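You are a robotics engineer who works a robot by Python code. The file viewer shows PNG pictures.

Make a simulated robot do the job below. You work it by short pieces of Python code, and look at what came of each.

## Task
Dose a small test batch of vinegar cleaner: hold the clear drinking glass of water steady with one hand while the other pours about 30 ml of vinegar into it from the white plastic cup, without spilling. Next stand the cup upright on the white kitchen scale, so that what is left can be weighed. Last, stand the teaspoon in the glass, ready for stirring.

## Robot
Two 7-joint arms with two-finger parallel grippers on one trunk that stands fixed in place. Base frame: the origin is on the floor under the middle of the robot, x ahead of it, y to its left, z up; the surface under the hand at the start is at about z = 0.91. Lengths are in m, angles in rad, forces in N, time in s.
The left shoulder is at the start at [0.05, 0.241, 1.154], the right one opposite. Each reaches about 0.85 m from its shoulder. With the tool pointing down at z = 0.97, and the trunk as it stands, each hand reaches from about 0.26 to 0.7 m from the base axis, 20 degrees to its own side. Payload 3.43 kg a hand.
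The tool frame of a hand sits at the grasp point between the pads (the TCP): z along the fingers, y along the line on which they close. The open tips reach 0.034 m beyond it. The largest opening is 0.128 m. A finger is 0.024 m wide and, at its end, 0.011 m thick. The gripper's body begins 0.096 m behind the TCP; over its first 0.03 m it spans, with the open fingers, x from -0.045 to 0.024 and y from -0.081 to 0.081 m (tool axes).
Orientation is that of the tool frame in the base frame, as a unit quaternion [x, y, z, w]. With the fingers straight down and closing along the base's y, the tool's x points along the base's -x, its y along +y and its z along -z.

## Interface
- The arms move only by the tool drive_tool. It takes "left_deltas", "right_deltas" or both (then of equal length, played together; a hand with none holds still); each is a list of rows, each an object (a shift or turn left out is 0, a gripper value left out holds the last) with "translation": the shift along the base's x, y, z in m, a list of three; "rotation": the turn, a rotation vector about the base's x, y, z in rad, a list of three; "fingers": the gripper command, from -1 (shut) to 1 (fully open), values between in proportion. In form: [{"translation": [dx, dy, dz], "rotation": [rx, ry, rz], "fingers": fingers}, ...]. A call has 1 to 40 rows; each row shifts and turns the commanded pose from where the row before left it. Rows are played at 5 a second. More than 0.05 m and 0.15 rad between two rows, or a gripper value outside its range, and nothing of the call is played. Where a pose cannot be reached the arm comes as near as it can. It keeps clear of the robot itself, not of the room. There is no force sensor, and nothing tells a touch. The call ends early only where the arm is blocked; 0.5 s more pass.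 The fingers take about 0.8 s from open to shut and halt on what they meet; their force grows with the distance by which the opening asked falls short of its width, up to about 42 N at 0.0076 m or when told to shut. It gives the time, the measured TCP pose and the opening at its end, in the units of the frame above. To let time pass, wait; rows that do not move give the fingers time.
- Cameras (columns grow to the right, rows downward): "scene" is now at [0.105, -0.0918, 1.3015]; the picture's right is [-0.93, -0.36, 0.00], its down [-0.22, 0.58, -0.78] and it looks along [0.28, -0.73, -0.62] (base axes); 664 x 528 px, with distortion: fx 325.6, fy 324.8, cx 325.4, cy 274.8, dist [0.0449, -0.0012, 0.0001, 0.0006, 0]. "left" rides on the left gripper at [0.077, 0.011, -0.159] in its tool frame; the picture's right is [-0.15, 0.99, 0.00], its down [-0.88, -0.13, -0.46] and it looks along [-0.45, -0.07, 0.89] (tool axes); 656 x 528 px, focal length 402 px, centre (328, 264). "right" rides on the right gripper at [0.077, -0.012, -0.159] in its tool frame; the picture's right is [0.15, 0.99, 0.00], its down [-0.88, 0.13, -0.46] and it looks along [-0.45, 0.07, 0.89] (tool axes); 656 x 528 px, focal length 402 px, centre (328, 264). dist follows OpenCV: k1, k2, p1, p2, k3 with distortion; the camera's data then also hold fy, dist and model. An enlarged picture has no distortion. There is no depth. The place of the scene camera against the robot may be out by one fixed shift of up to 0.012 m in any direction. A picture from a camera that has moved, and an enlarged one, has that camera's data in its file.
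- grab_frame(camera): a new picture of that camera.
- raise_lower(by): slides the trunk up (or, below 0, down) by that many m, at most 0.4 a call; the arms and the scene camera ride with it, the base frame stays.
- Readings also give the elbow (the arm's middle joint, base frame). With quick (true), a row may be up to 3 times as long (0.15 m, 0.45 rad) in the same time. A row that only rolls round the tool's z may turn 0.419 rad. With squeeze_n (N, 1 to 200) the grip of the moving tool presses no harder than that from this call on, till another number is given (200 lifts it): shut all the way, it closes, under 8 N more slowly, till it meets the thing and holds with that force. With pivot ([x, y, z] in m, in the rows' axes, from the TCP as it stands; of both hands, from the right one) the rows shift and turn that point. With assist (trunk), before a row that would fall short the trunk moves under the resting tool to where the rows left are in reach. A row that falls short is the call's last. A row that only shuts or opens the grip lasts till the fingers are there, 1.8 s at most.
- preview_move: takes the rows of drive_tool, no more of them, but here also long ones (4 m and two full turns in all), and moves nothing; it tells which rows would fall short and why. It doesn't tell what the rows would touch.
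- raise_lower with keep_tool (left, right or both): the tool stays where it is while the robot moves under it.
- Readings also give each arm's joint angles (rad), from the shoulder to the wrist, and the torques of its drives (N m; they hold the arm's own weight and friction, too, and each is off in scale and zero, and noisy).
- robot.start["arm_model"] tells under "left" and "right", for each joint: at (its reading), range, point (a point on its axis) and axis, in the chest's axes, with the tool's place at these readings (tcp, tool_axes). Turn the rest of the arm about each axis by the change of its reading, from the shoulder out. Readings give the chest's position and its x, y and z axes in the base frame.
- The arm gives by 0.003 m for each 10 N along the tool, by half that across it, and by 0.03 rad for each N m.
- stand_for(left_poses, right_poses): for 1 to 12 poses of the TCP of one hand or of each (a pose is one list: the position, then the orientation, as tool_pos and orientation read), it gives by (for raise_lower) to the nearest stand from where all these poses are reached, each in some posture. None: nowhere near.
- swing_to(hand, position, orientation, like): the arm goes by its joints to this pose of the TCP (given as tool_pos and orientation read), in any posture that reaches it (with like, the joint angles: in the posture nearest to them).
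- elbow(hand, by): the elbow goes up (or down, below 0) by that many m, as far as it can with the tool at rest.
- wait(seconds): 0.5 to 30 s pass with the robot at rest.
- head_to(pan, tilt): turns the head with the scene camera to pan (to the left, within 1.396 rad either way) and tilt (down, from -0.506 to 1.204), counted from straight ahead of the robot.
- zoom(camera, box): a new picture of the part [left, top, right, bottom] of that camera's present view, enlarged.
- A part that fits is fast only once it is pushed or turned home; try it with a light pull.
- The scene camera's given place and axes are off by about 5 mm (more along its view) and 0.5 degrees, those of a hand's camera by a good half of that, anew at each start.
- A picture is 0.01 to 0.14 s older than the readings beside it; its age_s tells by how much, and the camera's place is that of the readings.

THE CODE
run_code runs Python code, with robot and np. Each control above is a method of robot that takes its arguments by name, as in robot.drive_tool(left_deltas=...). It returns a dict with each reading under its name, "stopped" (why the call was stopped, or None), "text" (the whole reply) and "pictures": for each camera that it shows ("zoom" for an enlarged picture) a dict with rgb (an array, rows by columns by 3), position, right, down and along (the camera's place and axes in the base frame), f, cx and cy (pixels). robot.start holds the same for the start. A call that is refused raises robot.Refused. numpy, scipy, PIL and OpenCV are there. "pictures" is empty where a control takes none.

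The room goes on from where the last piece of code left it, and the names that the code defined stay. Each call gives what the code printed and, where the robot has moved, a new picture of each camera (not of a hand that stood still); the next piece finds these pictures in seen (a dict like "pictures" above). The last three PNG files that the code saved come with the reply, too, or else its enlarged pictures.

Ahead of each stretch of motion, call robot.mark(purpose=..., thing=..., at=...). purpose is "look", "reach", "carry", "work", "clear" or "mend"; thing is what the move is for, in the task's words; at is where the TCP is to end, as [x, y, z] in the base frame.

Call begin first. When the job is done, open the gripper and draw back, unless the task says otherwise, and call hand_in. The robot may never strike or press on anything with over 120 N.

Request:
begin()

```text
The code runs in /workdir/runs/start0.
time_s: 0.0
left_tool_pos: [0.3027, -0.0418, 1.2942]
left_orientation: [-0.001, 1.0, -0.001, 0.0]
left_finger_gap: 0.1279
left_joint angles: [2.499, 0.003, -1.491, 1.148, -0.7, 1.953, -1.773]
left_joint torques: [8.8, 4.38, 3.63, -2.72, 0.03, -0.15, -0.08]
left_elbow: [0.2353, 0.2228, 1.4014]
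right_tool_pos: [0.3963, -0.4573, 1.2371]
right_orientation: [0.0, 1.0, 0.0, 0.0]
right_finger_gap: 0.1279
right_joint angles: [-0.206, 2.349, 0.414, 1.253, 2.285, -1.88, 0.049]
right_joint torques: [8.48, 8.36, 2.83, -4.5, -0.04, 0.0, -0.13]
right_elbow: [0.1124, -0.4545, 1.3686]
trunk travel left (down, up): [-0.325, 0.076]
chest position: [-0.0003, 0.0003, 1.1541]
chest axes: [[1.0, 0.0002, 0.0], [-0.0002, 1.0, 0.0], [0.0, 0.0, 1.0]]
head pan, tilt: [-1.206, 0.67]
at 0 s; pictures: scene, right, left
```

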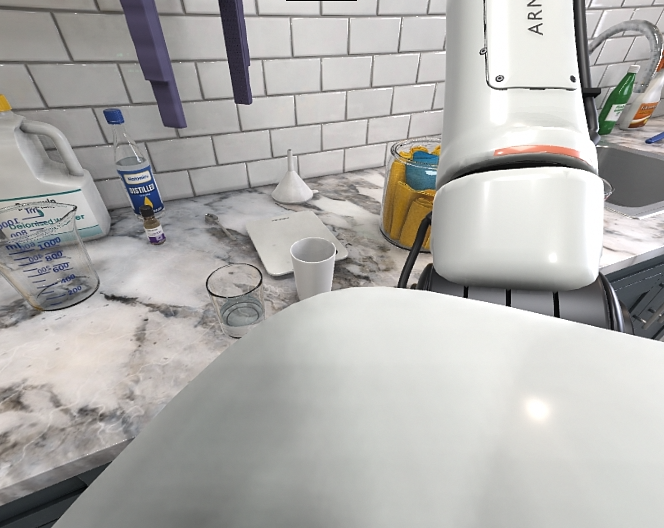

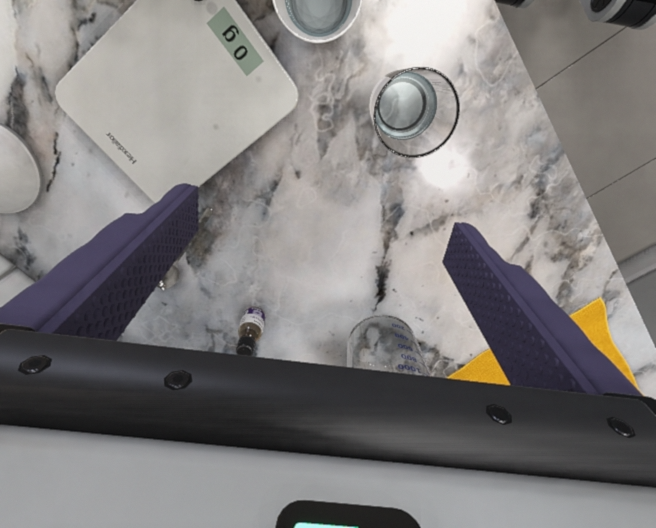

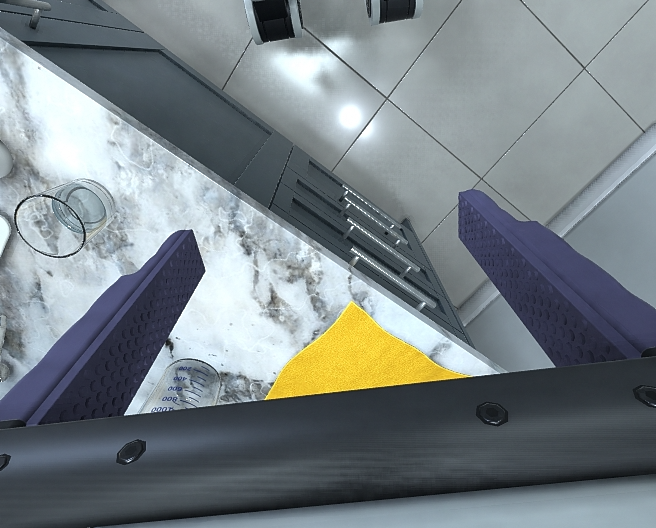

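```python
import json
print(robot.start.keys())
for k,v in robot.start.items():
    if k not in ('pictures','text'): print(k, v)
for k,p in robot.start['pictures'].items():
    print(k,{a:(b if a!='rgb' else b.shape) for a,b in p.items()})
z=robot.zoom(camera='scene',box=[180,180,380,350])
print(z['text'])
print({a:(b if a!='rgb' else b.shape) for a,b in z['pictures']['zoom'].items()})
```

```text
dict_keys(['stopped', 'text', 'time_s', 'left_tool_pos', 'left_orientation', 'left_finger_gap', 'left_joint angles', 'left_joint torques', 'left_elbow', 'right_tool_pos', 'right_orientation', 'right_finger_gap', 'right_joint angles', 'right_joint torques', 'right_elbow', 'trunk travel left (down, up)', 'chest position', 'chest axes', 'head pan, tilt', 'pictures', 'arm_model'])
stopped None
time_s 0.0
left_tool_pos [0.3027, -0.0418, 1.2942]
left_orientation [-0.001, 1.0, -0.001, 0.0]
left_finger_gap 0.1279
left_joint angles [2.499, 0.003, -1.491, 1.148, -0.7, 1.953, -1.773]
left_joint torques [8.8, 4.38, 3.63, -2.72, 0.03, -0.15, -0.08]
left_elbow [0.2353, 0.2228, 1.4014]
right_tool_pos [0.3963, -0.4573, 1.2371]
right_orientation [0.0, 1.0, 0.0, 0.0]
right_finger_gap 0.1279
right_joint angles [-0.206, 2.349, 0.414, 1.253, 2.285, -1.88, 0.049]
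right_joint torques [8.48, 8.36, 2.83, -4.5, -0.04, 0.0, -0.13]
right_elbow [0.1124, -0.4545, 1.3686]
trunk travel left (down, up) [-0.325, 0.076]
chest position [-0.0003, 0.0003, 1.1541]
chest axes [[1.0, 0.0002, 0.0], [-0.0002, 1.0, 0.0], [0.0, 0.0, 1.0]]
head pan, tilt [-1.206, 0.67]
arm_model {'left': {'at': [2.50001, 0.00349, -1.48999, 1.14843, -0.69918, 1.95355, -1.77395], 'range': [[-1.15192, 2.96706], [-0.40143, 2.56563], [-2.56563, 2.56563], [0.03491, 2.51327], [-2.86234, 2.86234], [-2.00713, 2.00713], [-3.00197, 3.00197]], 'point': [[0.05, 0.1768, 0.0], [0.05, 0.2412, 0.0], [0.1057, 0.2415, 0.0745], [0.2342, 0.2223, 0.2494], [0.2637, 0.1434, 0.2996], [0.3021, -0.0418, 0.3761], [0.3022, -0.0419, 0.3211]], 'axis': [[0.0, -1.0, 0.0], [-0.8012, 0.0, 0.5984], [-0.5984, -0.0035, -0.8012], [0.7987, -0.0808, -0.5962], [-0.1882, 0.9077, -0.3751], [0.9791, 0.2032, 0.0004], [-0.0008, 0.0016, 1.0]], 'slides': [False, False, False, False, False, False, False], 'tcp': [0.3023, -0.0422, 0.1401], 'tool_axes': [[-1.0, -0.0014, -0.0008], [-0.0014, 1.0, -0.0016], [0.0008, -0.0016, -1.0]]}, 'right': {'at': [-0.20647, 2.35009, 0.41434, 1.25297, 2.28533, -1.87885, 0.04835], 'range': [[-1.15192, 2.96706], [-0.40143, 2.56563], [-2.56563, 2.56563], [0.03491, 2.51327], [-2.86234, 2.86234], [-2.00713, 2.00713], [-3.00197, 3.00197]], 'point': [[0.05, -0.1767, 0.0], [0.05, -0.2411, 0.0], [0.0634, -0.3073, 0.064], [0.1137, -0.456, 0.2151], [0.2019, -0.4669, 0.2567], [0.3961, -0.4574, 0.3185], [0.3961, -0.4574, 0.2635]], 'axis': [[0.0, -1.0, 0.0], [-0.9788, 0.0, 0.2049], [0.144, -0.7114, 0.6878], [-0.2606, 0.6433, 0.7199], [0.9518, 0.0464, 0.3031], [0.0487, -0.9988, 0.0], [-0.0001, 0.0, -1.0]], 'slides': [False, False, False, False, False, False, False], 'tcp': [0.396, -0.4574, 0.0825], 'tool_axes':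 [[-1.0, -0.0003, 0.0001], [-0.0003, 1.0, 0.0], [-0.0001, 0.0, -1.0]]}}
scene {'position': array([ 0.105 , -0.0918,  1.3015]), 'right': array([-0.9344, -0.3562,  0.    ]), 'down': array([-0.2213,  0.5805, -0.7836]), 'along': array([ 0.2791, -0.7322, -0.6213]), 'f': 325.6, 'cx': 325.4, 'cy': 274.8, 'fy': 324.8, 'dist': array([ 0.0449, -0.0012,  0.0001,  0.0006,  0.    ]), 'model': 'radial', 'age_s': 0.029, 'rgb': (528, 664, 3)}
right {'position': array([ 0.3194, -0.468 ,  1.3948]), 'right': array([-1.464e-01,  9.892e-01,  4.000e-04]), 'down': array([0.881 , 0.1303, 0.4547]), 'along': array([ 0.4498,  0.067 , -0.8906]), 'f': 402.1, 'cx': 328.0, 'cy': 264.0, 'age_s': 0.05, 'rgb': (528, 656, 3)}
left {'position': array([ 0.226 , -0.0308,  1.4523]), 'right': array([ 0.1448,  0.9895, -0.0025]), 'down': array([ 0.8809, -0.1278,  0.4558]), 'along': array([ 0.4507, -0.0682, -0.8901]), 'f': 402.1, 'cx': 328.0, 'cy': 264.0, 'age_s': 0.042, 'rgb': (528, 656, 3)}
3.08 times; it has an f, cx and cy of its own
{'position': array([ 0.105 , -0.0918,  1.3015]), 'right': array([-0.9344, -0.3562,  0.    ]), 'down': array([-0.2213,  0.5805, -0.7836]), 'along': array([ 0.2791, -0.7322, -0.6213]), 'f': 1004.1, 'cx': 470.2, 'cy': 291.6, 'age_s': 0.029, 'rgb': (524, 664, 3)}
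at 0 s; pictures: 002_zoom.png
```

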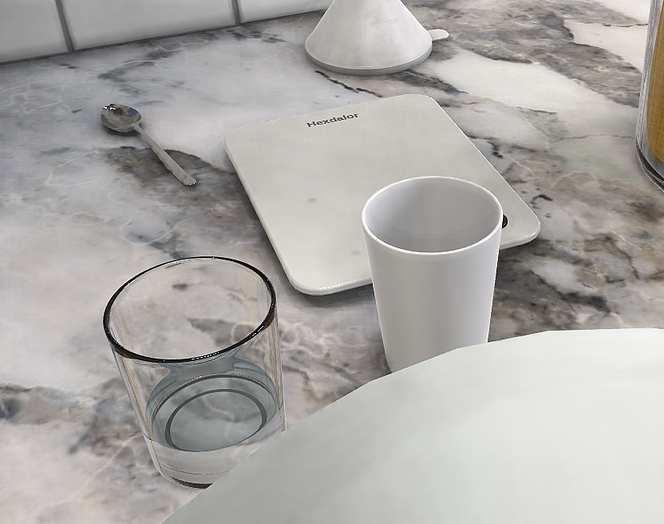

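```python
from PIL import Image
Z={}
def zm(name,cam,box):
    z=robot.zoom(camera=cam,box=box); p=z['pictures']['zoom']; Z[name]=p
    Image.fromarray(p['rgb']).save(name+'.png')
    print(name,{a:(b if a!='rgb' else b.shape) for a,b in p.items()})
    return p
zm('r_glass','right',[350,50,480,170])
zm('r_cup','right',[250,0,380,100])
zm('l_glass','left',[0,150,140,270])
```

```text
r_glass {'position': array([ 0.3194, -0.468 ,  1.3948]), 'right': array([-1.464e-01,  9.892e-01,  4.000e-04]), 'down': array([0.881 , 0.1303, 0.4547]), 'along': array([ 0.4498,  0.067 , -0.8906]), 'f': 1769.1, 'cx': -54.8, 'cy': 941.6, 'age_s': 0.05, 'rgb': (528, 656, 3)}
r_cup {'position': array([ 0.3194, -0.468 ,  1.3948]), 'right': array([-1.464e-01,  9.892e-01,  4.000e-04]), 'down': array([0.881 , 0.1303, 0.4547]), 'along': array([ 0.4498,  0.067 , -0.8906]), 'f': 2028.9, 'cx': 393.6, 'cy': 1332.2, 'age_s': 0.05, 'rgb': (528, 656, 3)}
l_glass {'position': array([ 0.226 , -0.0308,  1.4523]), 'right': array([ 0.1448,  0.9895, -0.0025]), 'down': array([ 0.8809, -0.1278,  0.4558]), 'along': array([ 0.4507, -0.0682, -0.8901]), 'f': 1769.1, 'cx': 1443.2, 'cy': 501.6, 'age_s': 0.042, 'rgb': (528, 656, 3)}
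at 0 s; pictures: r_glass.png, r_cup.png, l_glass.png
```

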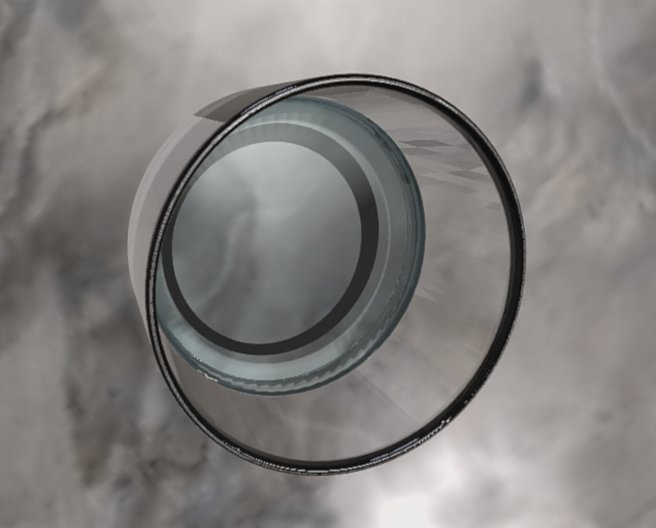

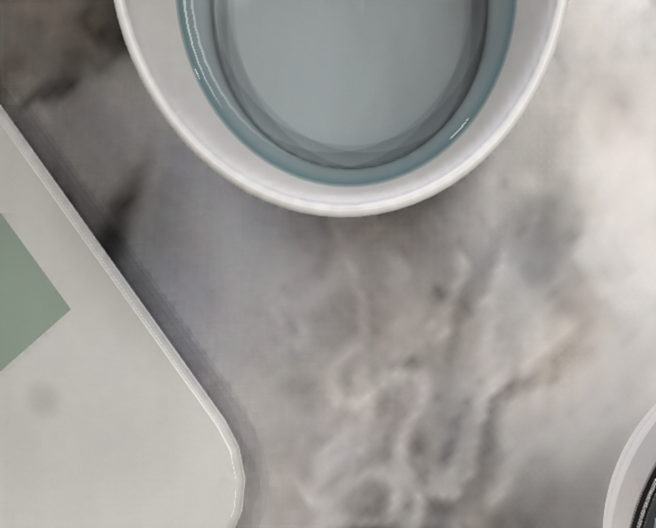

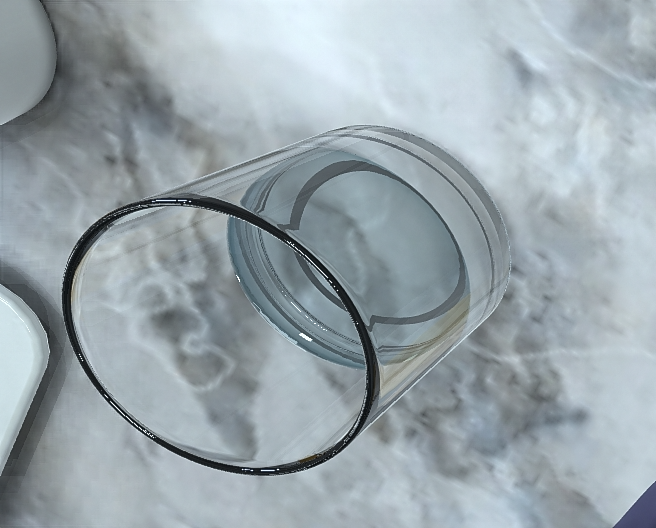

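```python
zm('s_cup','scene',[265,222,365,312])
zm('s_glass','scene',[185,250,290,345])
zm('s_spoon','scene',[185,195,265,255])
```

```text
s_cup {'position': array([ 0.105 , -0.0918,  1.3015]), 'right': array([-0.9344, -0.3562,  0.    ]), 'down': array([-0.2213,  0.5805, -0.7836]), 'along': array([ 0.2791, -0.7322, -0.6213]), 'f': 1892.0, 'cx': 392.3, 'cy': 306.9, 'age_s': 0.029, 'rgb': (524, 664, 3)}
s_glass {'position': array([ 0.105 , -0.0918,  1.3015]), 'right': array([-0.9344, -0.3562,  0.    ]), 'down': array([-0.2213,  0.5805, -0.7836]), 'along': array([ 0.2791, -0.7322, -0.6213]), 'f': 1793.0, 'cx': 812.8, 'cy': 136.8, 'age_s': 0.029, 'rgb': (524, 664, 3)}
s_spoon {'position': array([ 0.105 , -0.0918,  1.3015]), 'right': array([-0.9344, -0.3562,  0.    ]), 'down': array([-0.2213,  0.5805, -0.7836]), 'along': array([ 0.2791, -0.7322, -0.6213]), 'f': 2730.8, 'cx': 1168.6, 'cy': 678.4, 'age_s': 0.029, 'rgb': (524, 664, 3)}
at 0 s; pictures: s_cup.png, s_glass.png, s_spoon.png
```

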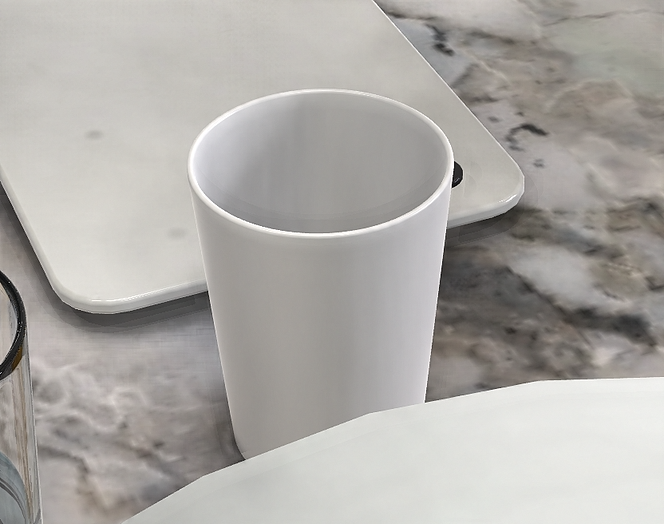

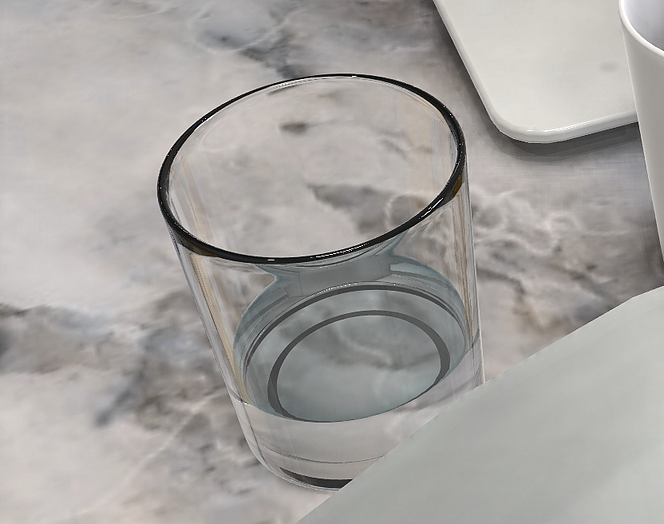

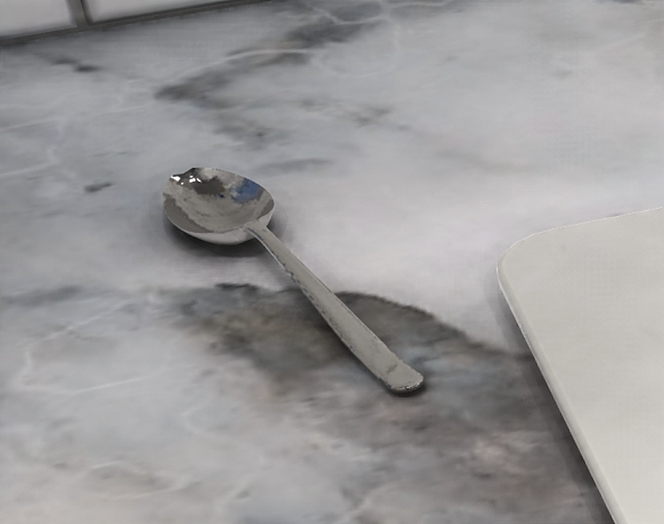

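```python
import cv2
from scipy.optimize import least_squares
from scipy.spatial.transform import Rotation as R
from scipy.ndimage import map_coordinates, gaussian_filter
def ray(p,u,v):
    if 'dist' in p and p.get('dist') is not None:
        K=np.array([[p['f'],0,p['cx']],[0,p['fy'],p['cy']],[0,0,1]])
        x,y=cv2.undistortPoints(np.array([[[u,v]]],float),K,np.array(p['dist']))[0,0]
    else:
        x=(u-p['cx'])/p['f']; y=(v-p['cy'])/p['f']
    d=p['along']+x*p['right']+y*p['down']
    return p['position'],d/np.linalg.norm(d)
def onz(p,u,v,z):
    o,d=ray(p,u,v); return o+d*(z-o[2])/d[2]
def proj(p,P):
    P=np.atleast_2d(P)-p['position']
    x=P@p['right']/(P@p['along']); y=P@p['down']/(P@p['along'])
    if 'dist' in p and p.get('dist') is not None:
        k1,k2,p1,p2,k3=p['dist']; r2=x*x+y*y; s=1+k1*r2+k2*r2**2+k3*r2**3
        x,y=x*s+2*p1*x*y+p2*(r2+2*x*x), y*s+p1*(r2+2*y*y)+2*p2*x*y
        return np.c_[x*p['f']+p['cx'],y*p['fy']+p['cy']]
    return np.c_[x*p['f']+p['cx'],y*p['f']+p['cy']]
def tri(*obs):
    A=np.zeros((3,3));b=np.zeros(3)
    for p,u,v in obs:
        o,d=ray(p,u,v);M=np.eye(3)-np.outer(d,d);A+=M;b+=M@o
    X=np.linalg.solve(A,b)
    return X,[float(np.linalg.norm(np.cross(X-ray(*o)[0],ray(*o)[1]))) for o in obs]
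def circfit(obs,x0):
    def res(x):
        out=[]
        for p,pts in obs:
            for u,v in pts:
                P=onz(p,u,v,x[2]); out.append(np.hypot(*(P[:2]-x[:2]))-x[3])
        return out
    s=least_squares(res,x0); return s.x,np.round(np.array(s.fun)*1000,1)
rg=[(355,73),(525,255),(315,475),(146,295),(440,97),(498,167),(497,368),(420,444),(215,440),(165,375),(177,185),(250,105)]
lg=[(62,300),(175,197),(380,380),(265,476),(100,222),(290,232),(350,300),(350,445),(150,437),(85,372)]
sg=[(157,190),(345,73),(467,150),(275,265),(200,120),(430,95),(420,222),(190,248)]
print(circfit([(Z['r_glass'],rg),(Z['l_glass'],lg)],[0.35,-0.37,1.0,0.04]))
print(circfit([(Z['r_glass'],rg),(Z['l_glass'],lg),(Z['s_glass'],sg)],[0.35,-0.37,1.0,0.04]))
print(circfit([(Z['r_glass'],rg),(Z['s_glass'],sg)],[0.35,-0.37,1.0,0.04]))
rc=[(114,0),(135,70),(190,150),(260,199),(345,217),(440,193),(510,133),(550,65),(568,0)]
sc=[(188,168),(322,89),(454,160),(320,238),(230,112),(410,108),(415,213),(225,217)]
print(circfit([(Z['r_cup'],rc),(Z['s_cup'],sc)],[0.3,-0.47,1.0,0.04]))
S0=robot.start['pictures']
# scale corner, spoon
print('scale corner',tri((Z['r_cup'],244,480),(Z['l_glass'],50,360),(Z['s_glass'],505,135)))
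for z in (0.91,0.915):
    print(z,onz(Z['s_spoon'],408,385,z),onz(Z['s_spoon'],255,230,z+.005),onz(Z['s_spoon'],185,172,z+.008))
```

```text
(array([ 0.35331945, -0.38205074,  1.01117241,  0.0393491 ]), array([ 0.8, -0.8, -2. , -0.7,  0.4, -1.3, -0.8, -1.9, -1.9, -1.6, -0.3,
        0.6,  0.4, -0.6,  2.4,  2.1, -1.1,  1.1,  0.3,  1.9,  1.6,  1.4]))
(array([ 0.35348022, -0.38200065,  1.00902359,  0.03942151]), array([ 0.8, -0.2, -1.8, -0.9,  0.6, -0.8, -0.3, -1.5, -1.9, -1.8, -0.5,
        0.4,  2. , -1.2,  1.1,  3. , -0.7, -0.4, -1.4,  1.6,  3.4,  3.4,
       -0.2, -2. , -0.4,  1.1, -1.7, -2.1,  0.7,  1.9]))
(array([ 0.3528243 , -0.3813877 ,  1.00814453,  0.03893218]), array([ 0.7, -0.3, -0.5,  0.2,  0.4, -1.1,  0.1, -0.7, -0.5, -0.5,  0.2,
        0.7,  0.6,  0.5, -0.3, -0.2,  0.5, -0.6, -0.5,  1.4]))
(array([ 0.27441899, -0.48278117,  1.01482721,  0.035696  ]), array([ 0.5,  0.4, -0.1, -0.4, -0.6, -0.3, -0.1,  0.2,  0.3,  0.4,  0.3,
        0. ,  0.1, -0.1, -0.4, -0.5,  0.4]))
scale corner (array([ 0.36549994, -0.49245777,  0.93704185]), [0.007852021842276692, 0.00873276968512384, 0.004189518946690024])
0.91 [ 0.51546793 -0.59864817  0.91      ] [ 0.59773961 -0.64754427  0.915     ] [ 0.63409477 -0.66508863  0.918     ]
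0.915 [ 0.51022569 -0.59217502  0.915     ] [ 0.59136523 -0.64035483  0.92      ] [ 0.62719654 -0.6576142   0.923     ]
at 0 s; pictures: none, as the robot has not moved
```

```python
from PIL import ImageDraw
def topmap(p,z=0.91,x0=-0.1,x1=0.85,y0=-0.95,y1=0.15,s=800):
    xs=np.arange(x1,x0,-1/s); ys=np.arange(y1,y0,-1/s)
    X,Y=np.meshgrid(xs,ys,indexing='ij')
    P=np.c_[X.ravel(),Y.ravel(),np.full(X.size,z)]
    uv=proj(p,P); front=((P-p['position'])@p['along'])>0.05
    uv[~front]=-10
    im=cv2.remap(p['rgb'],uv[:,0].reshape(X.shape).astype('f4'),uv[:,1].reshape(X.shape).astype('f4'),cv2.INTER_LINEAR)
    im=Image.fromarray(im); d=ImageDraw.Draw(im)
    st=0.1 if (x1-x0)>0.4 else 0.02
    for x in np.arange(np.ceil(x0/st)*st,x1,st):
        d.line([(0,(x1-x)*s),(im.width,(x1-x)*s)],fill=(255,0,0)); d.text((2,(x1-x)*s),'x%.2f'%x,fill=(255,255,0))
    for y in np.arange(np.ceil(y0/st)*st,y1,st):
        d.line([((y1-y)*s,0),((y1-y)*s,im.height)],fill=(255,0,0)); d.text(((y1-y)*s+2,2),'y%.2f'%y,fill=(255,255,0))
    return im
for k in S0: topmap(S0[k]).save('map_%s.png'%k)
```

```text
at 0 s; pictures: map_scene.png, map_right.png, map_left.png
```

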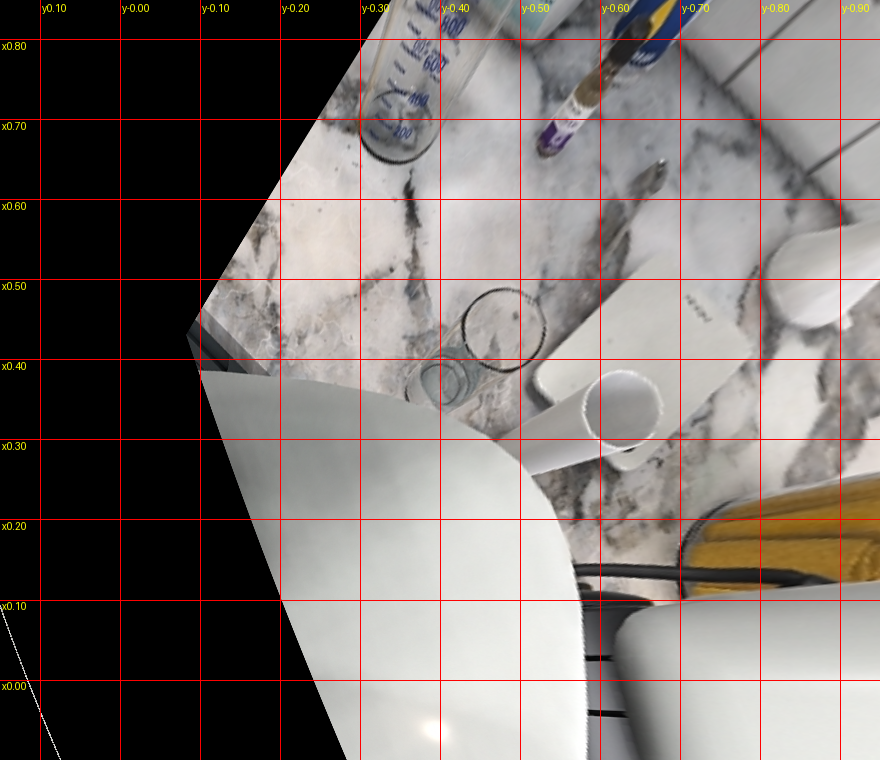

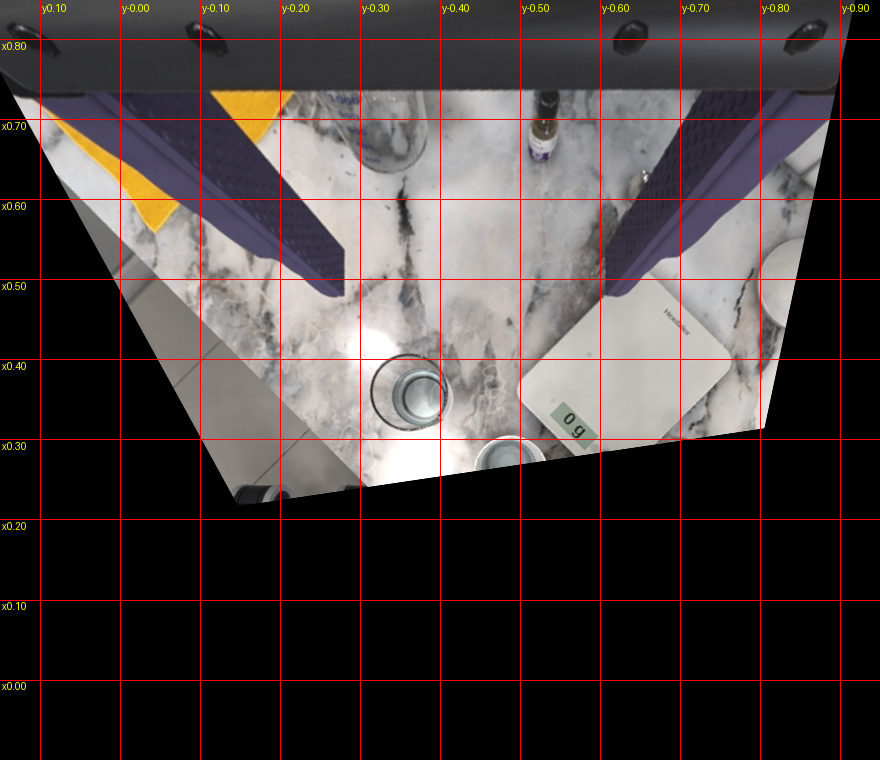

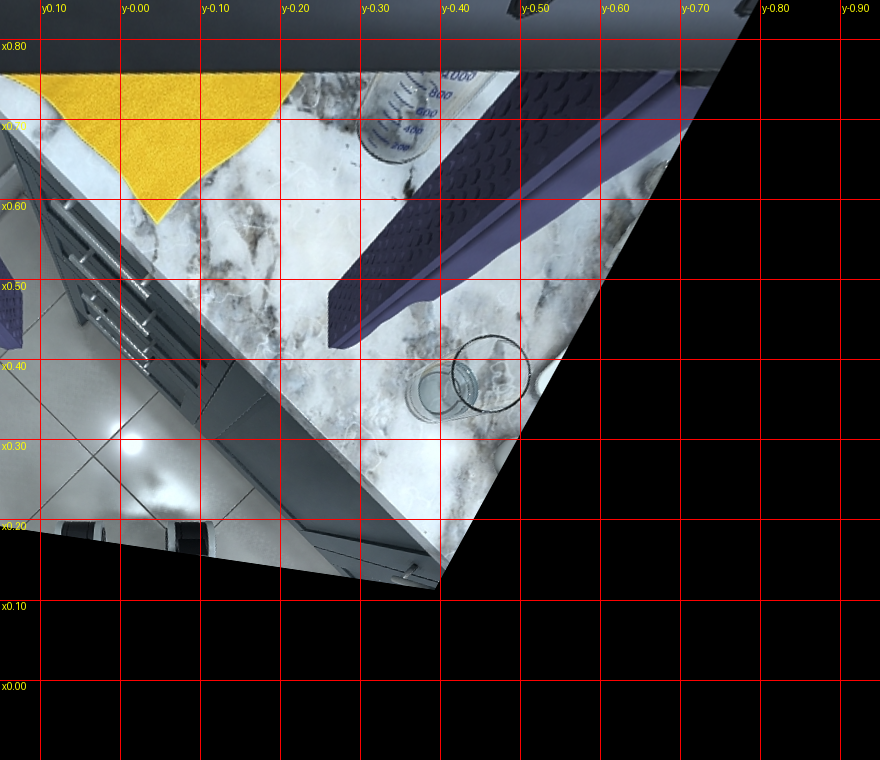

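```python
def patch(p,z,cx,cy,h=0.04,s=1000):
    xs=np.arange(cx+h,cx-h-1e-9,-1/s); ys=np.arange(cy+h,cy-h-1e-9,-1/s)
    X,Y=np.meshgrid(xs,ys,indexing='ij')
    uv=proj(p,np.c_[X.ravel(),Y.ravel(),np.full(X.size,z)])
    g=cv2.cvtColor(p['rgb'],cv2.COLOR_RGB2GRAY).astype('f4')
    im=cv2.remap(g,uv[:,0].reshape(X.shape).astype('f4'),uv[:,1].reshape(X.shape).astype('f4'),cv2.INTER_CUBIC)
    return gaussian_filter(im,1.2)-gaussian_filter(im,8)
def match(pa,pb,cx,cy,z=0.92,h=0.03,m=0.02):
    a=patch(pa,z,cx,cy,h); b=patch(pb,z,cx,cy,h+m)
    r=cv2.matchTemplate(b,a,cv2.TM_CCOEFF_NORMED); i,j=np.unravel_index(r.argmax(),r.shape)
    dx=-(i-m*1000)/1000; dy=-(j-m*1000)/1000
    ua=proj(pa,[cx,cy,z])[0]; ub=proj(pb,[cx+dx,cy+dy,z])[0]
    X,e=tri((pa,*ua),(pb,*ub))
    return round(float(r.max()),2),np.round([dx,dy],3),np.round(X,4),np.round(e,4)
for c in [(0.45,-0.2),(0.40,-0.25),(0.33,-0.28),(0.62,-0.19)]:
    print('R-L',c,match(S0['right'],S0['left'],*c))
for c in [(0.5,-0.36),(0.57,-0.36),(0.45,-0.24),(0.5,-0.54),(0.43,-0.3)]:
    print('R-S',c,match(S0['right'],S0['scene'],*c))
for c in [(0.5,-0.2),(0.45,-0.2)]:
    print('L-S',c,match(S0['left'],S0['scene'],*c))
print(tri((S0['right'],601,298),(S0['left'],353,302)))
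```

```text
R-L (0.45, -0.2) (0.98, array([0.005, 0.005]), array([ 0.454 , -0.1965,  0.9156]), array([0.0027, 0.0027]))
R-L (0.4, -0.25) (0.33, array([0.005, 0.003]), array([ 0.4031, -0.2481,  0.9177]), array([0.0026, 0.0026]))
R-L (0.33, -0.28) (0.82, array([0.002, 0.003]), array([ 0.3313, -0.2785,  0.9171]), array([0.0013, 0.0013]))
R-L (0.62, -0.19) (0.21, array([ 0.01 , -0.013]), array([ 0.614 , -0.1977,  0.9357]), array([0.0033, 0.0033]))
R-S (0.5, -0.36) (0.98, array([0.003, 0.001]), array([ 0.5012, -0.3592,  0.9202]), array([0.0013, 0.0013]))
R-S (0.57, -0.36) (0.99, array([0.003, 0.001]), array([ 0.5712, -0.3592,  0.9201]), array([0.0013, 0.0013]))
R-S (0.45, -0.24) (0.47, array([0.004, 0.001]), array([ 0.4512, -0.2392,  0.921 ]), array([0.0017, 0.0017]))
R-S (0.5, -0.54) (0.91, array([-0.   ,  0.003]), array([ 0.5016, -0.54  ,  0.9176]), array([0.0008, 0.0008]))
R-S (0.43, -0.3) (0.63, array([0.003, 0.002]), array([ 0.4315, -0.2987,  0.9196]), array([0.0016, 0.0016]))
L-S (0.5, -0.2) (0.96, array([-0.002, -0.004]), array([ 0.5035, -0.2039,  0.9139]), array([0.0018, 0.0018]))
L-S (0.45, -0.2) (0.97, array([-0.001, -0.004]), array([ 0.4521, -0.2033,  0.9158]), array([0.0019, 0.0019]))
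(array([ 0.56399129, -0.0432901 ,  0.91561212]), [0.005068492388010439, 0.005068492388010632])
at 0 s; pictures: none, as the robot has not moved
```

```python
def sil(p,u,v,c):
    o,d=ray(p,u,v); t=((c[:2]-o[:2])@d[:2])/(d[:2]@d[:2]); P=o+t*d
    return round(float(np.hypot(*(P[:2]-c[:2]))),4),round(float(P[2]),4)
def edge_row(p,v,u0,u1):
    g=p['rgb'].astype(float).mean(2); g=gaussian_filter(g,(1.5,0.8)); r=np.abs(np.gradient(g[v]))[u0:u1]
    return u0+int(r.argmax())
cupc=np.array([0.2744,-0.4828]); glc=np.array([0.353,-0.3817])
p=Z['s_cup']
for v in (200,240,280,320,360,400,430):
    ul=edge_row(p,v,int(188+(v-170)*46/270-6),int(188+(v-170)*46/270+6)); 
    ur=edge_row(p,v,int(454-(v-165)*29/237-6),int(454-(v-165)*29/237+6)) if v<=400 else None
    print(v,ul,sil(p,ul,v,cupc),ur,ur and sil(p,ur,v,cupc))
# liquid circle in cup (right camera)
liq=[(177,0),(186,55),(212,112),(262,163),(340,186),(420,166),(478,115),(505,60),(517,0)]
bot=[(214,0),(222,60),(250,115),(300,156),(350,168),(420,146),(465,95),(487,30)]
bot2=[(232,0),(238,50),(265,108),(305,140),(350,150),(410,133),(450,90),(471,20)]
for nm,pts in (('liq',liq),('bot',bot),('bot2',bot2)):
  for z in (0.92,0.94,0.95,0.96,0.97,0.98):
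    P=np.array([onz(Z['r_cup'],u,v,z)[:2] for u,v in pts])
    s=least_squares(lambda x:np.hypot(*(P-x[:2]).T)-x[2],[0.27,-0.48,0.03]);print(nm,z,s.x.round(4))
P=np.array([onz(Z['r_cup'],u,v,1.0148)[:2] for u,v in rc]);print('rim',least_squares(lambda x:np.hypot(*(P-x[:2]).T)-x[2],[0.27,-0.48,0.03]).x)
im=Image.fromarray(S0['right']['rgb']).crop((260,0,380,60)).resize((960,480),Image.BICUBIC);im.save('a.png')
```

```text
200 193 (0.0355, 1.0047) 450 (0.0349, 1.0024)
240 200 (0.0344, 0.991) 444 (0.0334, 0.9887)
280 208 (0.0331, 0.9768) 439 (0.0323, 0.9745)
320 213 (0.0325, 0.9623) 434 (0.0311, 0.9599)
360 220 (0.0314, 0.9472) 430 (0.0301, 0.9447)
400 227 (0.0302, 0.9315) 424 (0.0285, 0.929)
430 233 (0.029, 0.9194) None None
liq 0.92 [ 0.268  -0.4849  0.0336]
liq 0.94 [ 0.2702 -0.4842  0.0322]
liq 0.95 [ 0.2713 -0.4839  0.0315]
liq 0.96 [ 0.2723 -0.4835  0.0307]
liq 0.97 [ 0.2734 -0.4831  0.03  ]
liq 0.98 [ 0.2745 -0.4828  0.0293]
bot 0.92 [ 0.2709 -0.4835  0.027 ]
bot 0.94 [ 0.273  -0.4829  0.0259]
bot 0.95 [ 0.274  -0.4825  0.0253]
bot 0.96 [ 0.275  -0.4822  0.0247]
bot 0.97 [ 0.276  -0.4819  0.0242]
bot 0.98 [ 0.277  -0.4816  0.0236]
bot2 0.92 [ 0.2713 -0.4833  0.0236]
bot2 0.94 [ 0.2734 -0.4827  0.0226]
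bot2 0.95 [ 0.2744 -0.4824  0.0221]
bot2 0.96 [ 0.2754 -0.482   0.0216]
bot2 0.97 [ 0.2764 -0.4817  0.0211]
bot2 0.98 [ 0.2774 -0.4814  0.0206]
rim [ 0.27325153 -0.48304552  0.03639329]
at 0 s; pictures: a.png
```

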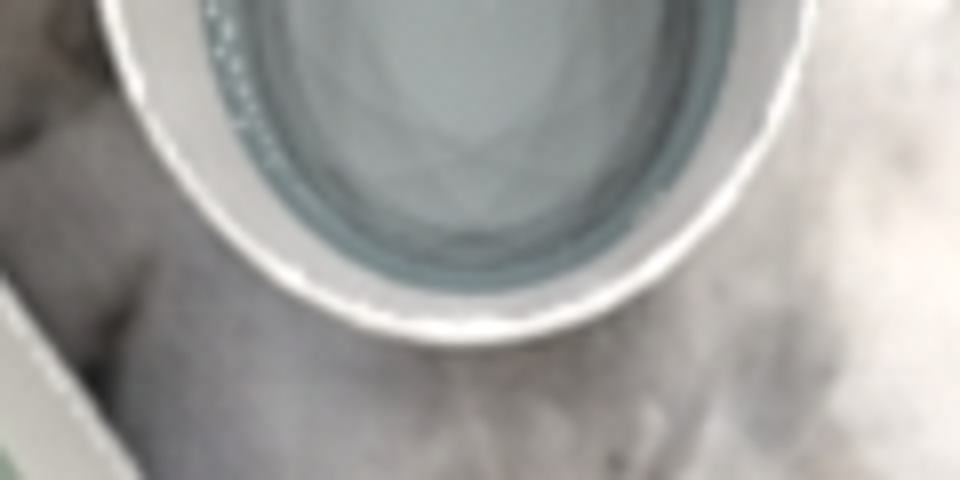

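```python
AM=robot.start['arm_model']; CH=np.array(robot.start['chest position'])
def fk(h,q,chest=None,full=False):
    m=AM[h]; Rm=np.eye(3); t=np.zeros(3); pts=[];axs=[]
    for i in range(7):
        p=np.array(m['point'][i]); a=np.array(m['axis'][i]); a=a/np.linalg.norm(a)
        pts.append(Rm@p+t); axs.append(Rm@a)
        Ri=R.from_rotvec(a*(q[i]-m['at'][i])).as_matrix()
        t=Rm@(p-Ri@p)+t; Rm=Rm@Ri
    c=CH if chest is None else chest
    P=Rm@np.array(m['tcp'])+t+c; T=Rm@np.array(m['tool_axes']).T
    if full: return P,T,np.array(pts)+c,np.array(axs)
    return P,T
def ori(az,pitch,up=True):
    a=np.radians(az);p=np.radians(pitch)
    z=np.array([np.cos(a)*np.cos(p),np.sin(a)*np.cos(p),-np.sin(p)])
    x=np.array([np.cos(a)*np.sin(p),np.sin(a)*np.sin(p),np.cos(p)])*(1 if up else -1)
    return np.c_[x,np.cross(z,x),z]
def ikstep(h,P,T,q0,n=60,chest=None,w=0.0):
    rg_=np.array(AM[h]['range']); q=np.array(q0,float)
    for _ in range(n):
        p,t,pts,axs=fk(h,q,chest,True)
        e=np.r_[P-p,0.3*R.from_matrix(T@t.T).as_rotvec()]
        if np.linalg.norm(e)<1e-4: break
        J=np.r_[np.cross(axs,p-pts).T,0.3*axs.T]
        mid=rg_.mean(1); hw=(rg_[:,1]-rg_[:,0])/2; s=np.abs((q-mid)/hw)
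        W=np.diag(np.clip((1-s)/0.15,0.02,1))
        dq=W@J.T@np.linalg.solve(J@W@J.T+1e-4*np.eye(6),e)
        dq*=min(1,0.3/np.abs(dq).max()); q=np.clip(q+dq,rg_[:,0]+0.01,rg_[:,1]-0.01)
    return q,np.linalg.norm(e)
def follow(h,poses,q0,chest=None,steps=12):
    q=np.array(q0);out=[];P0,T0=fk(h,q,chest)
    for P,T in poses:
        rv=R.from_matrix(T@T0.T).as_rotvec();em=0
        for s in np.linspace(0,1,steps+1)[1:]:
            q,e=ikstep(h,P0+(P-P0)*s,R.from_rotvec(rv*s).as_matrix()@T0,q,chest=chest);em=max(em,e)
        out.append((q.copy(),em));P0,T0=P,T
    return out
qL0=np.array(robot.start['left_joint angles']);qR0=np.array(robot.start['right_joint angles'])
print(fk('left',qL0),fk('right',qR0))
np.set_printoptions(precision=3,suppress=True,linewidth=160)
for az in (-75,-90,-100):
  for pt in (15,25):
    T=ori(az,pt); G=np.r_[glc,0.96]
    o=follow('left',[(G-T[:,2]*0.12+[0,0,0.03],T),(G,T)],qL0)
    print('L',az,pt,o[-1][0],round(o[0][1],4),round(o[-1][1],4),'elbow',fk('left',o[-1][0],None,True)[2][3])
rng=np.random.default_rng(0)
def allik(h,P,T,n=40,chest=None):
    rg_=np.array(AM[h]['range']);S=[]
    for _ in range(n):
        q,e=ikstep(h,P,T,rng.uniform(rg_[:,0]*.8,rg_[:,1]*.8),120,chest)
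        if e<1e-3:S.append(q)
    return S
for up,pt in ((True,20),(False,40)):
  for az in (-20,0):
    S=allik('right',np.r_[cupc,0.958],ori(az,pt,up))
    S.sort(key=lambda q:np.linalg.norm(q-qR0))
    print('R',up,az,pt,len(S))
    for q in S[:6]: print('   ',q,round(np.linalg.norm(q-qR0),2),'elbow',fk('right',q,None,True)[2][3])
```

```text
(array([ 0.30255417, -0.04201993,  1.29375015]), array([[-9.99995236e-01, -3.42940223e-03,  6.10158832e-04],
       [-3.42892977e-03,  9.99995495e-01, -1.32904301e-03],
       [-6.07838408e-04, -1.33000880e-03, -1.00000053e+00]])) (array([ 0.39531231, -0.45742404,  1.23645324]), array([[-9.99999133e-01,  8.85195707e-04, -1.02459396e-03],
       [ 8.84539530e-04,  9.99999449e-01,  6.40736742e-04],
       [ 1.02516057e-03,  6.39799886e-04, -9.99999275e-01]]))
L -75 15 [ 1.597 -0.391 -2.032  1.415 -0.23  -0.479 -1.067] 0.0001 0.0001 elbow [0.329 0.107 1.153]
L -75 25 [ 1.625 -0.391 -1.924  1.392  0.397 -0.416 -1.672] 0.0001 0.0001 elbow [0.329 0.106 1.162]
L -90 15 [ 1.419 -0.289 -1.86   1.266 -0.89  -0.02  -0.745] 0.0 0.0 elbow [0.337 0.135 1.104]
L -90 25 [ 1.676 -0.383 -2.006  1.251 -0.831  0.027 -0.486] 0.0001 0.0 elbow [0.33  0.109 1.175]
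L -100 15 [ 1.261 -0.292 -1.652  1.09  -0.691  0.354 -1.213] 0.0 0.0 elbow [0.326 0.133 1.064]
L -100 25 [ 1.468 -0.347 -1.786  1.085 -0.726  0.369 -0.945] 0.0 0.0 elbow [0.333 0.118 1.121]
R True -20 20 0
R True 0 20 31
    [-1.142  0.278  1.122  2.365  1.817 -0.6    2.324] 3.73 elbow [-0.213 -0.343  1.024]
    [-1.142  0.278  1.122  2.365  1.817 -0.6    2.324] 3.73 elbow [-0.213 -0.343  1.024]
    [-1.073  0.246  1.137  2.365  1.766 -0.674  2.352] 3.74 elbow [-0.207 -0.334  1.005]
    [-0.132 -0.017  1.497  2.365  1.364 -1.672  2.346] 3.77 elbow [ 0.01  -0.256  0.846]
    [ 0.193 -0.016  1.65   2.365  1.214 -1.993  2.25 ] 3.81 elbow [ 0.108 -0.256  0.849]
    [ 0.195 -0.016  1.651  2.365  1.213 -1.995  2.249] 3.81 elbow [ 0.108 -0.256  0.849]
R False -20 40 0
R False 0 40 28
    [-0.531  0.339  1.307  2.431  1.311 -1.557 -0.349] 2.75 elbow [-0.091 -0.362  0.905]
    [-0.888  0.431  1.299  2.431  1.414 -1.212 -0.275] 2.76 elbow [-0.159 -0.388  0.977]
    [-1.141  0.493  1.314  2.431  1.479 -0.972 -0.241] 2.84 elbow [-0.188 -0.405  1.04 ]
    [-0.076  0.233  1.365  2.431  1.122 -1.991 -0.511] 2.91 elbow [ 0.031 -0.331  0.858]
    [-0.072  0.232  1.366  2.431  1.12  -1.994 -0.513] 2.91 elbow [ 0.032 -0.331  0.857]
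    [-0.071  0.232  1.366  2.431  1.12  -1.995 -0.513] 2.91 elbow [ 0.033 -0.331  0.857]
at 0 s; pictures: none, as the robot has not moved
```

```python
def ori2(az,pitch): return ori(az,pitch,True)
C=np.r_[cupc,0.958]
P0,T0=fk('right',qR0)
for dz in (0,0.06):
  ch=CH+[0,0,dz]
  for az in (10,25,40):
    for pt in (20,30):
      for sgn in (1,-1):
        a0=180 if sgn<0 else -180
        T=ori2(az,pt); pre=C-T[:,2]*0.09+[0,0,0.03]
        poses=[]
        for s in np.linspace(0,1,9)[1:]:
            poses.append(((P0+[0,0,dz])+(pre-P0-[0,0,dz])*s,ori2(a0+(az-a0)*s,90+(pt-90)*s**2)))
        poses.append((C,T))
        o=follow('right',poses,qR0,ch,4)
        em=max(e for _,e in o)
        print(dz,az,pt,sgn,o[-1][0],round(em,3),round(o[-1][1],3),'elbow',fk('right',o[-1][0],ch,True)[2][3])
```

```text
0 10 20 1 [ 2.215  2.556 -1.931  2.408  1.626 -0.939 -2.992] 0.191 0.191 elbow [-0.144 -0.428  1.   ]
0 10 20 -1 [ 1.532  2.556 -2.013  2.234  2.852 -0.441  1.415] 0.171 0.171 elbow [-0.199 -0.427  1.155]
0 10 30 1 [ 2.145  2.556 -1.874  2.385  1.602 -1.004 -2.992] 0.168 0.168 elbow [-0.155 -0.428  1.015]
0 10 30 -1 [ 1.269  2.506 -1.835  2.287  2.85  -0.349  1.558] 0.112 0.112 elbow [-0.179 -0.44   1.22 ]
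0 25 20 1 [ 2.957  2.556 -1.706  2.214  1.619 -1.827 -2.992] 0.248 0.237 elbow [ 0.007 -0.429  0.91 ]
0 25 20 -1 [ 1.548  2.447 -1.967  2.031  2.845 -0.767  1.387] 0.036 0.018 elbow [-0.177 -0.453  1.152]
0 25 30 1 [ 2.823  2.556 -1.782  2.2    1.598 -1.775 -2.992] 0.247 0.238 elbow [-0.024 -0.429  0.918]
0 25 30 -1 [ 1.286  2.401 -1.793  2.094  2.848 -0.67   1.468] 0.033 0.012 elbow [-0.159 -0.464  1.21 ]
0 40 20 1 [ 2.957  2.556 -1.744  1.997  1.683 -1.997 -2.992] 0.346 0.34 elbow [ 0.008 -0.429  0.91 ]
0 40 20 -1 [ 1.554  2.282 -1.942  1.824  2.85  -1.06   1.326] 0.0 0.0 elbow [-0.139 -0.488  1.15 ]
0 40 30 1 [ 2.957  2.556 -1.81   1.99   1.654 -1.997 -2.992] 0.321 0.321 elbow [ 0.009 -0.428  0.91 ]
0 40 30 -1 [ 1.316  2.266 -1.76   1.9    2.81  -0.964  1.403] 0.0 0.0 elbow [-0.129 -0.491  1.197]
0.06 10 20 1 [ 1.     2.199 -2.101  2.129  1.003  0.678 -2.992] 0.09 0.0 elbow [-0.097 -0.502  1.297]
0.06 10 20 -1 [ 1.675  2.543 -2.232  2.129  2.851 -0.435  1.254] 0.115 0.084 elbow [-0.195 -0.429  1.176]
0.06 10 30 1 [ 0.756  2.23  -1.859  2.206  1.091  0.536 -2.964] 0.202 0.202 elbow [-0.074 -0.498  1.337]
0.06 10 30 -1 [ 1.422  2.431 -2.08   2.206  2.847 -0.298  1.395] 0.096 0.057 elbow [-0.173 -0.456  1.238]
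0.06 25 20 1 [ 2.614  2.556 -1.933  2.196  1.638 -1.407 -2.992] 0.27 0.263 elbow [-0.069 -0.428  0.996]
0.06 25 20 -1 [ 1.671  2.4   -2.184  1.933  2.843 -0.748  1.241] 0.012 0.0 elbow [-0.166 -0.462  1.181]
0.06 25 30 1 [ 2.479  2.556 -1.973  2.179  1.617 -1.359 -2.992] 0.267 0.261 elbow [-0.097 -0.428  1.014]
0.06 25 30 -1 [ 1.41   2.324 -2.021  2.02   2.845 -0.615  1.326] 0.004 0.0 elbow [-0.148 -0.479  1.237]
0.06 40 20 1 [ 2.957  2.556 -1.778  1.98   1.633 -1.925 -2.992] 0.386 0.36 elbow [ 0.008 -0.429  0.97 ]
0.06 40 20 -1 [ 1.673  2.228 -2.17   1.73   2.851 -1.034  1.186] 0.0 0.0 elbow [-0.124 -0.496  1.185]
0.06 40 30 1 [ 2.883  2.556 -1.865  1.986  1.601 -1.886 -2.992] 0.371 0.358 elbow [-0.008 -0.428  0.973]
0.06 40 30 -1 [ 1.399  2.186 -1.977  1.829  2.834 -0.901  1.249] 0.0 0.0 elbow [-0.113 -0.505  1.234]
at 0 s; pictures: none, as the robot has not moved
```

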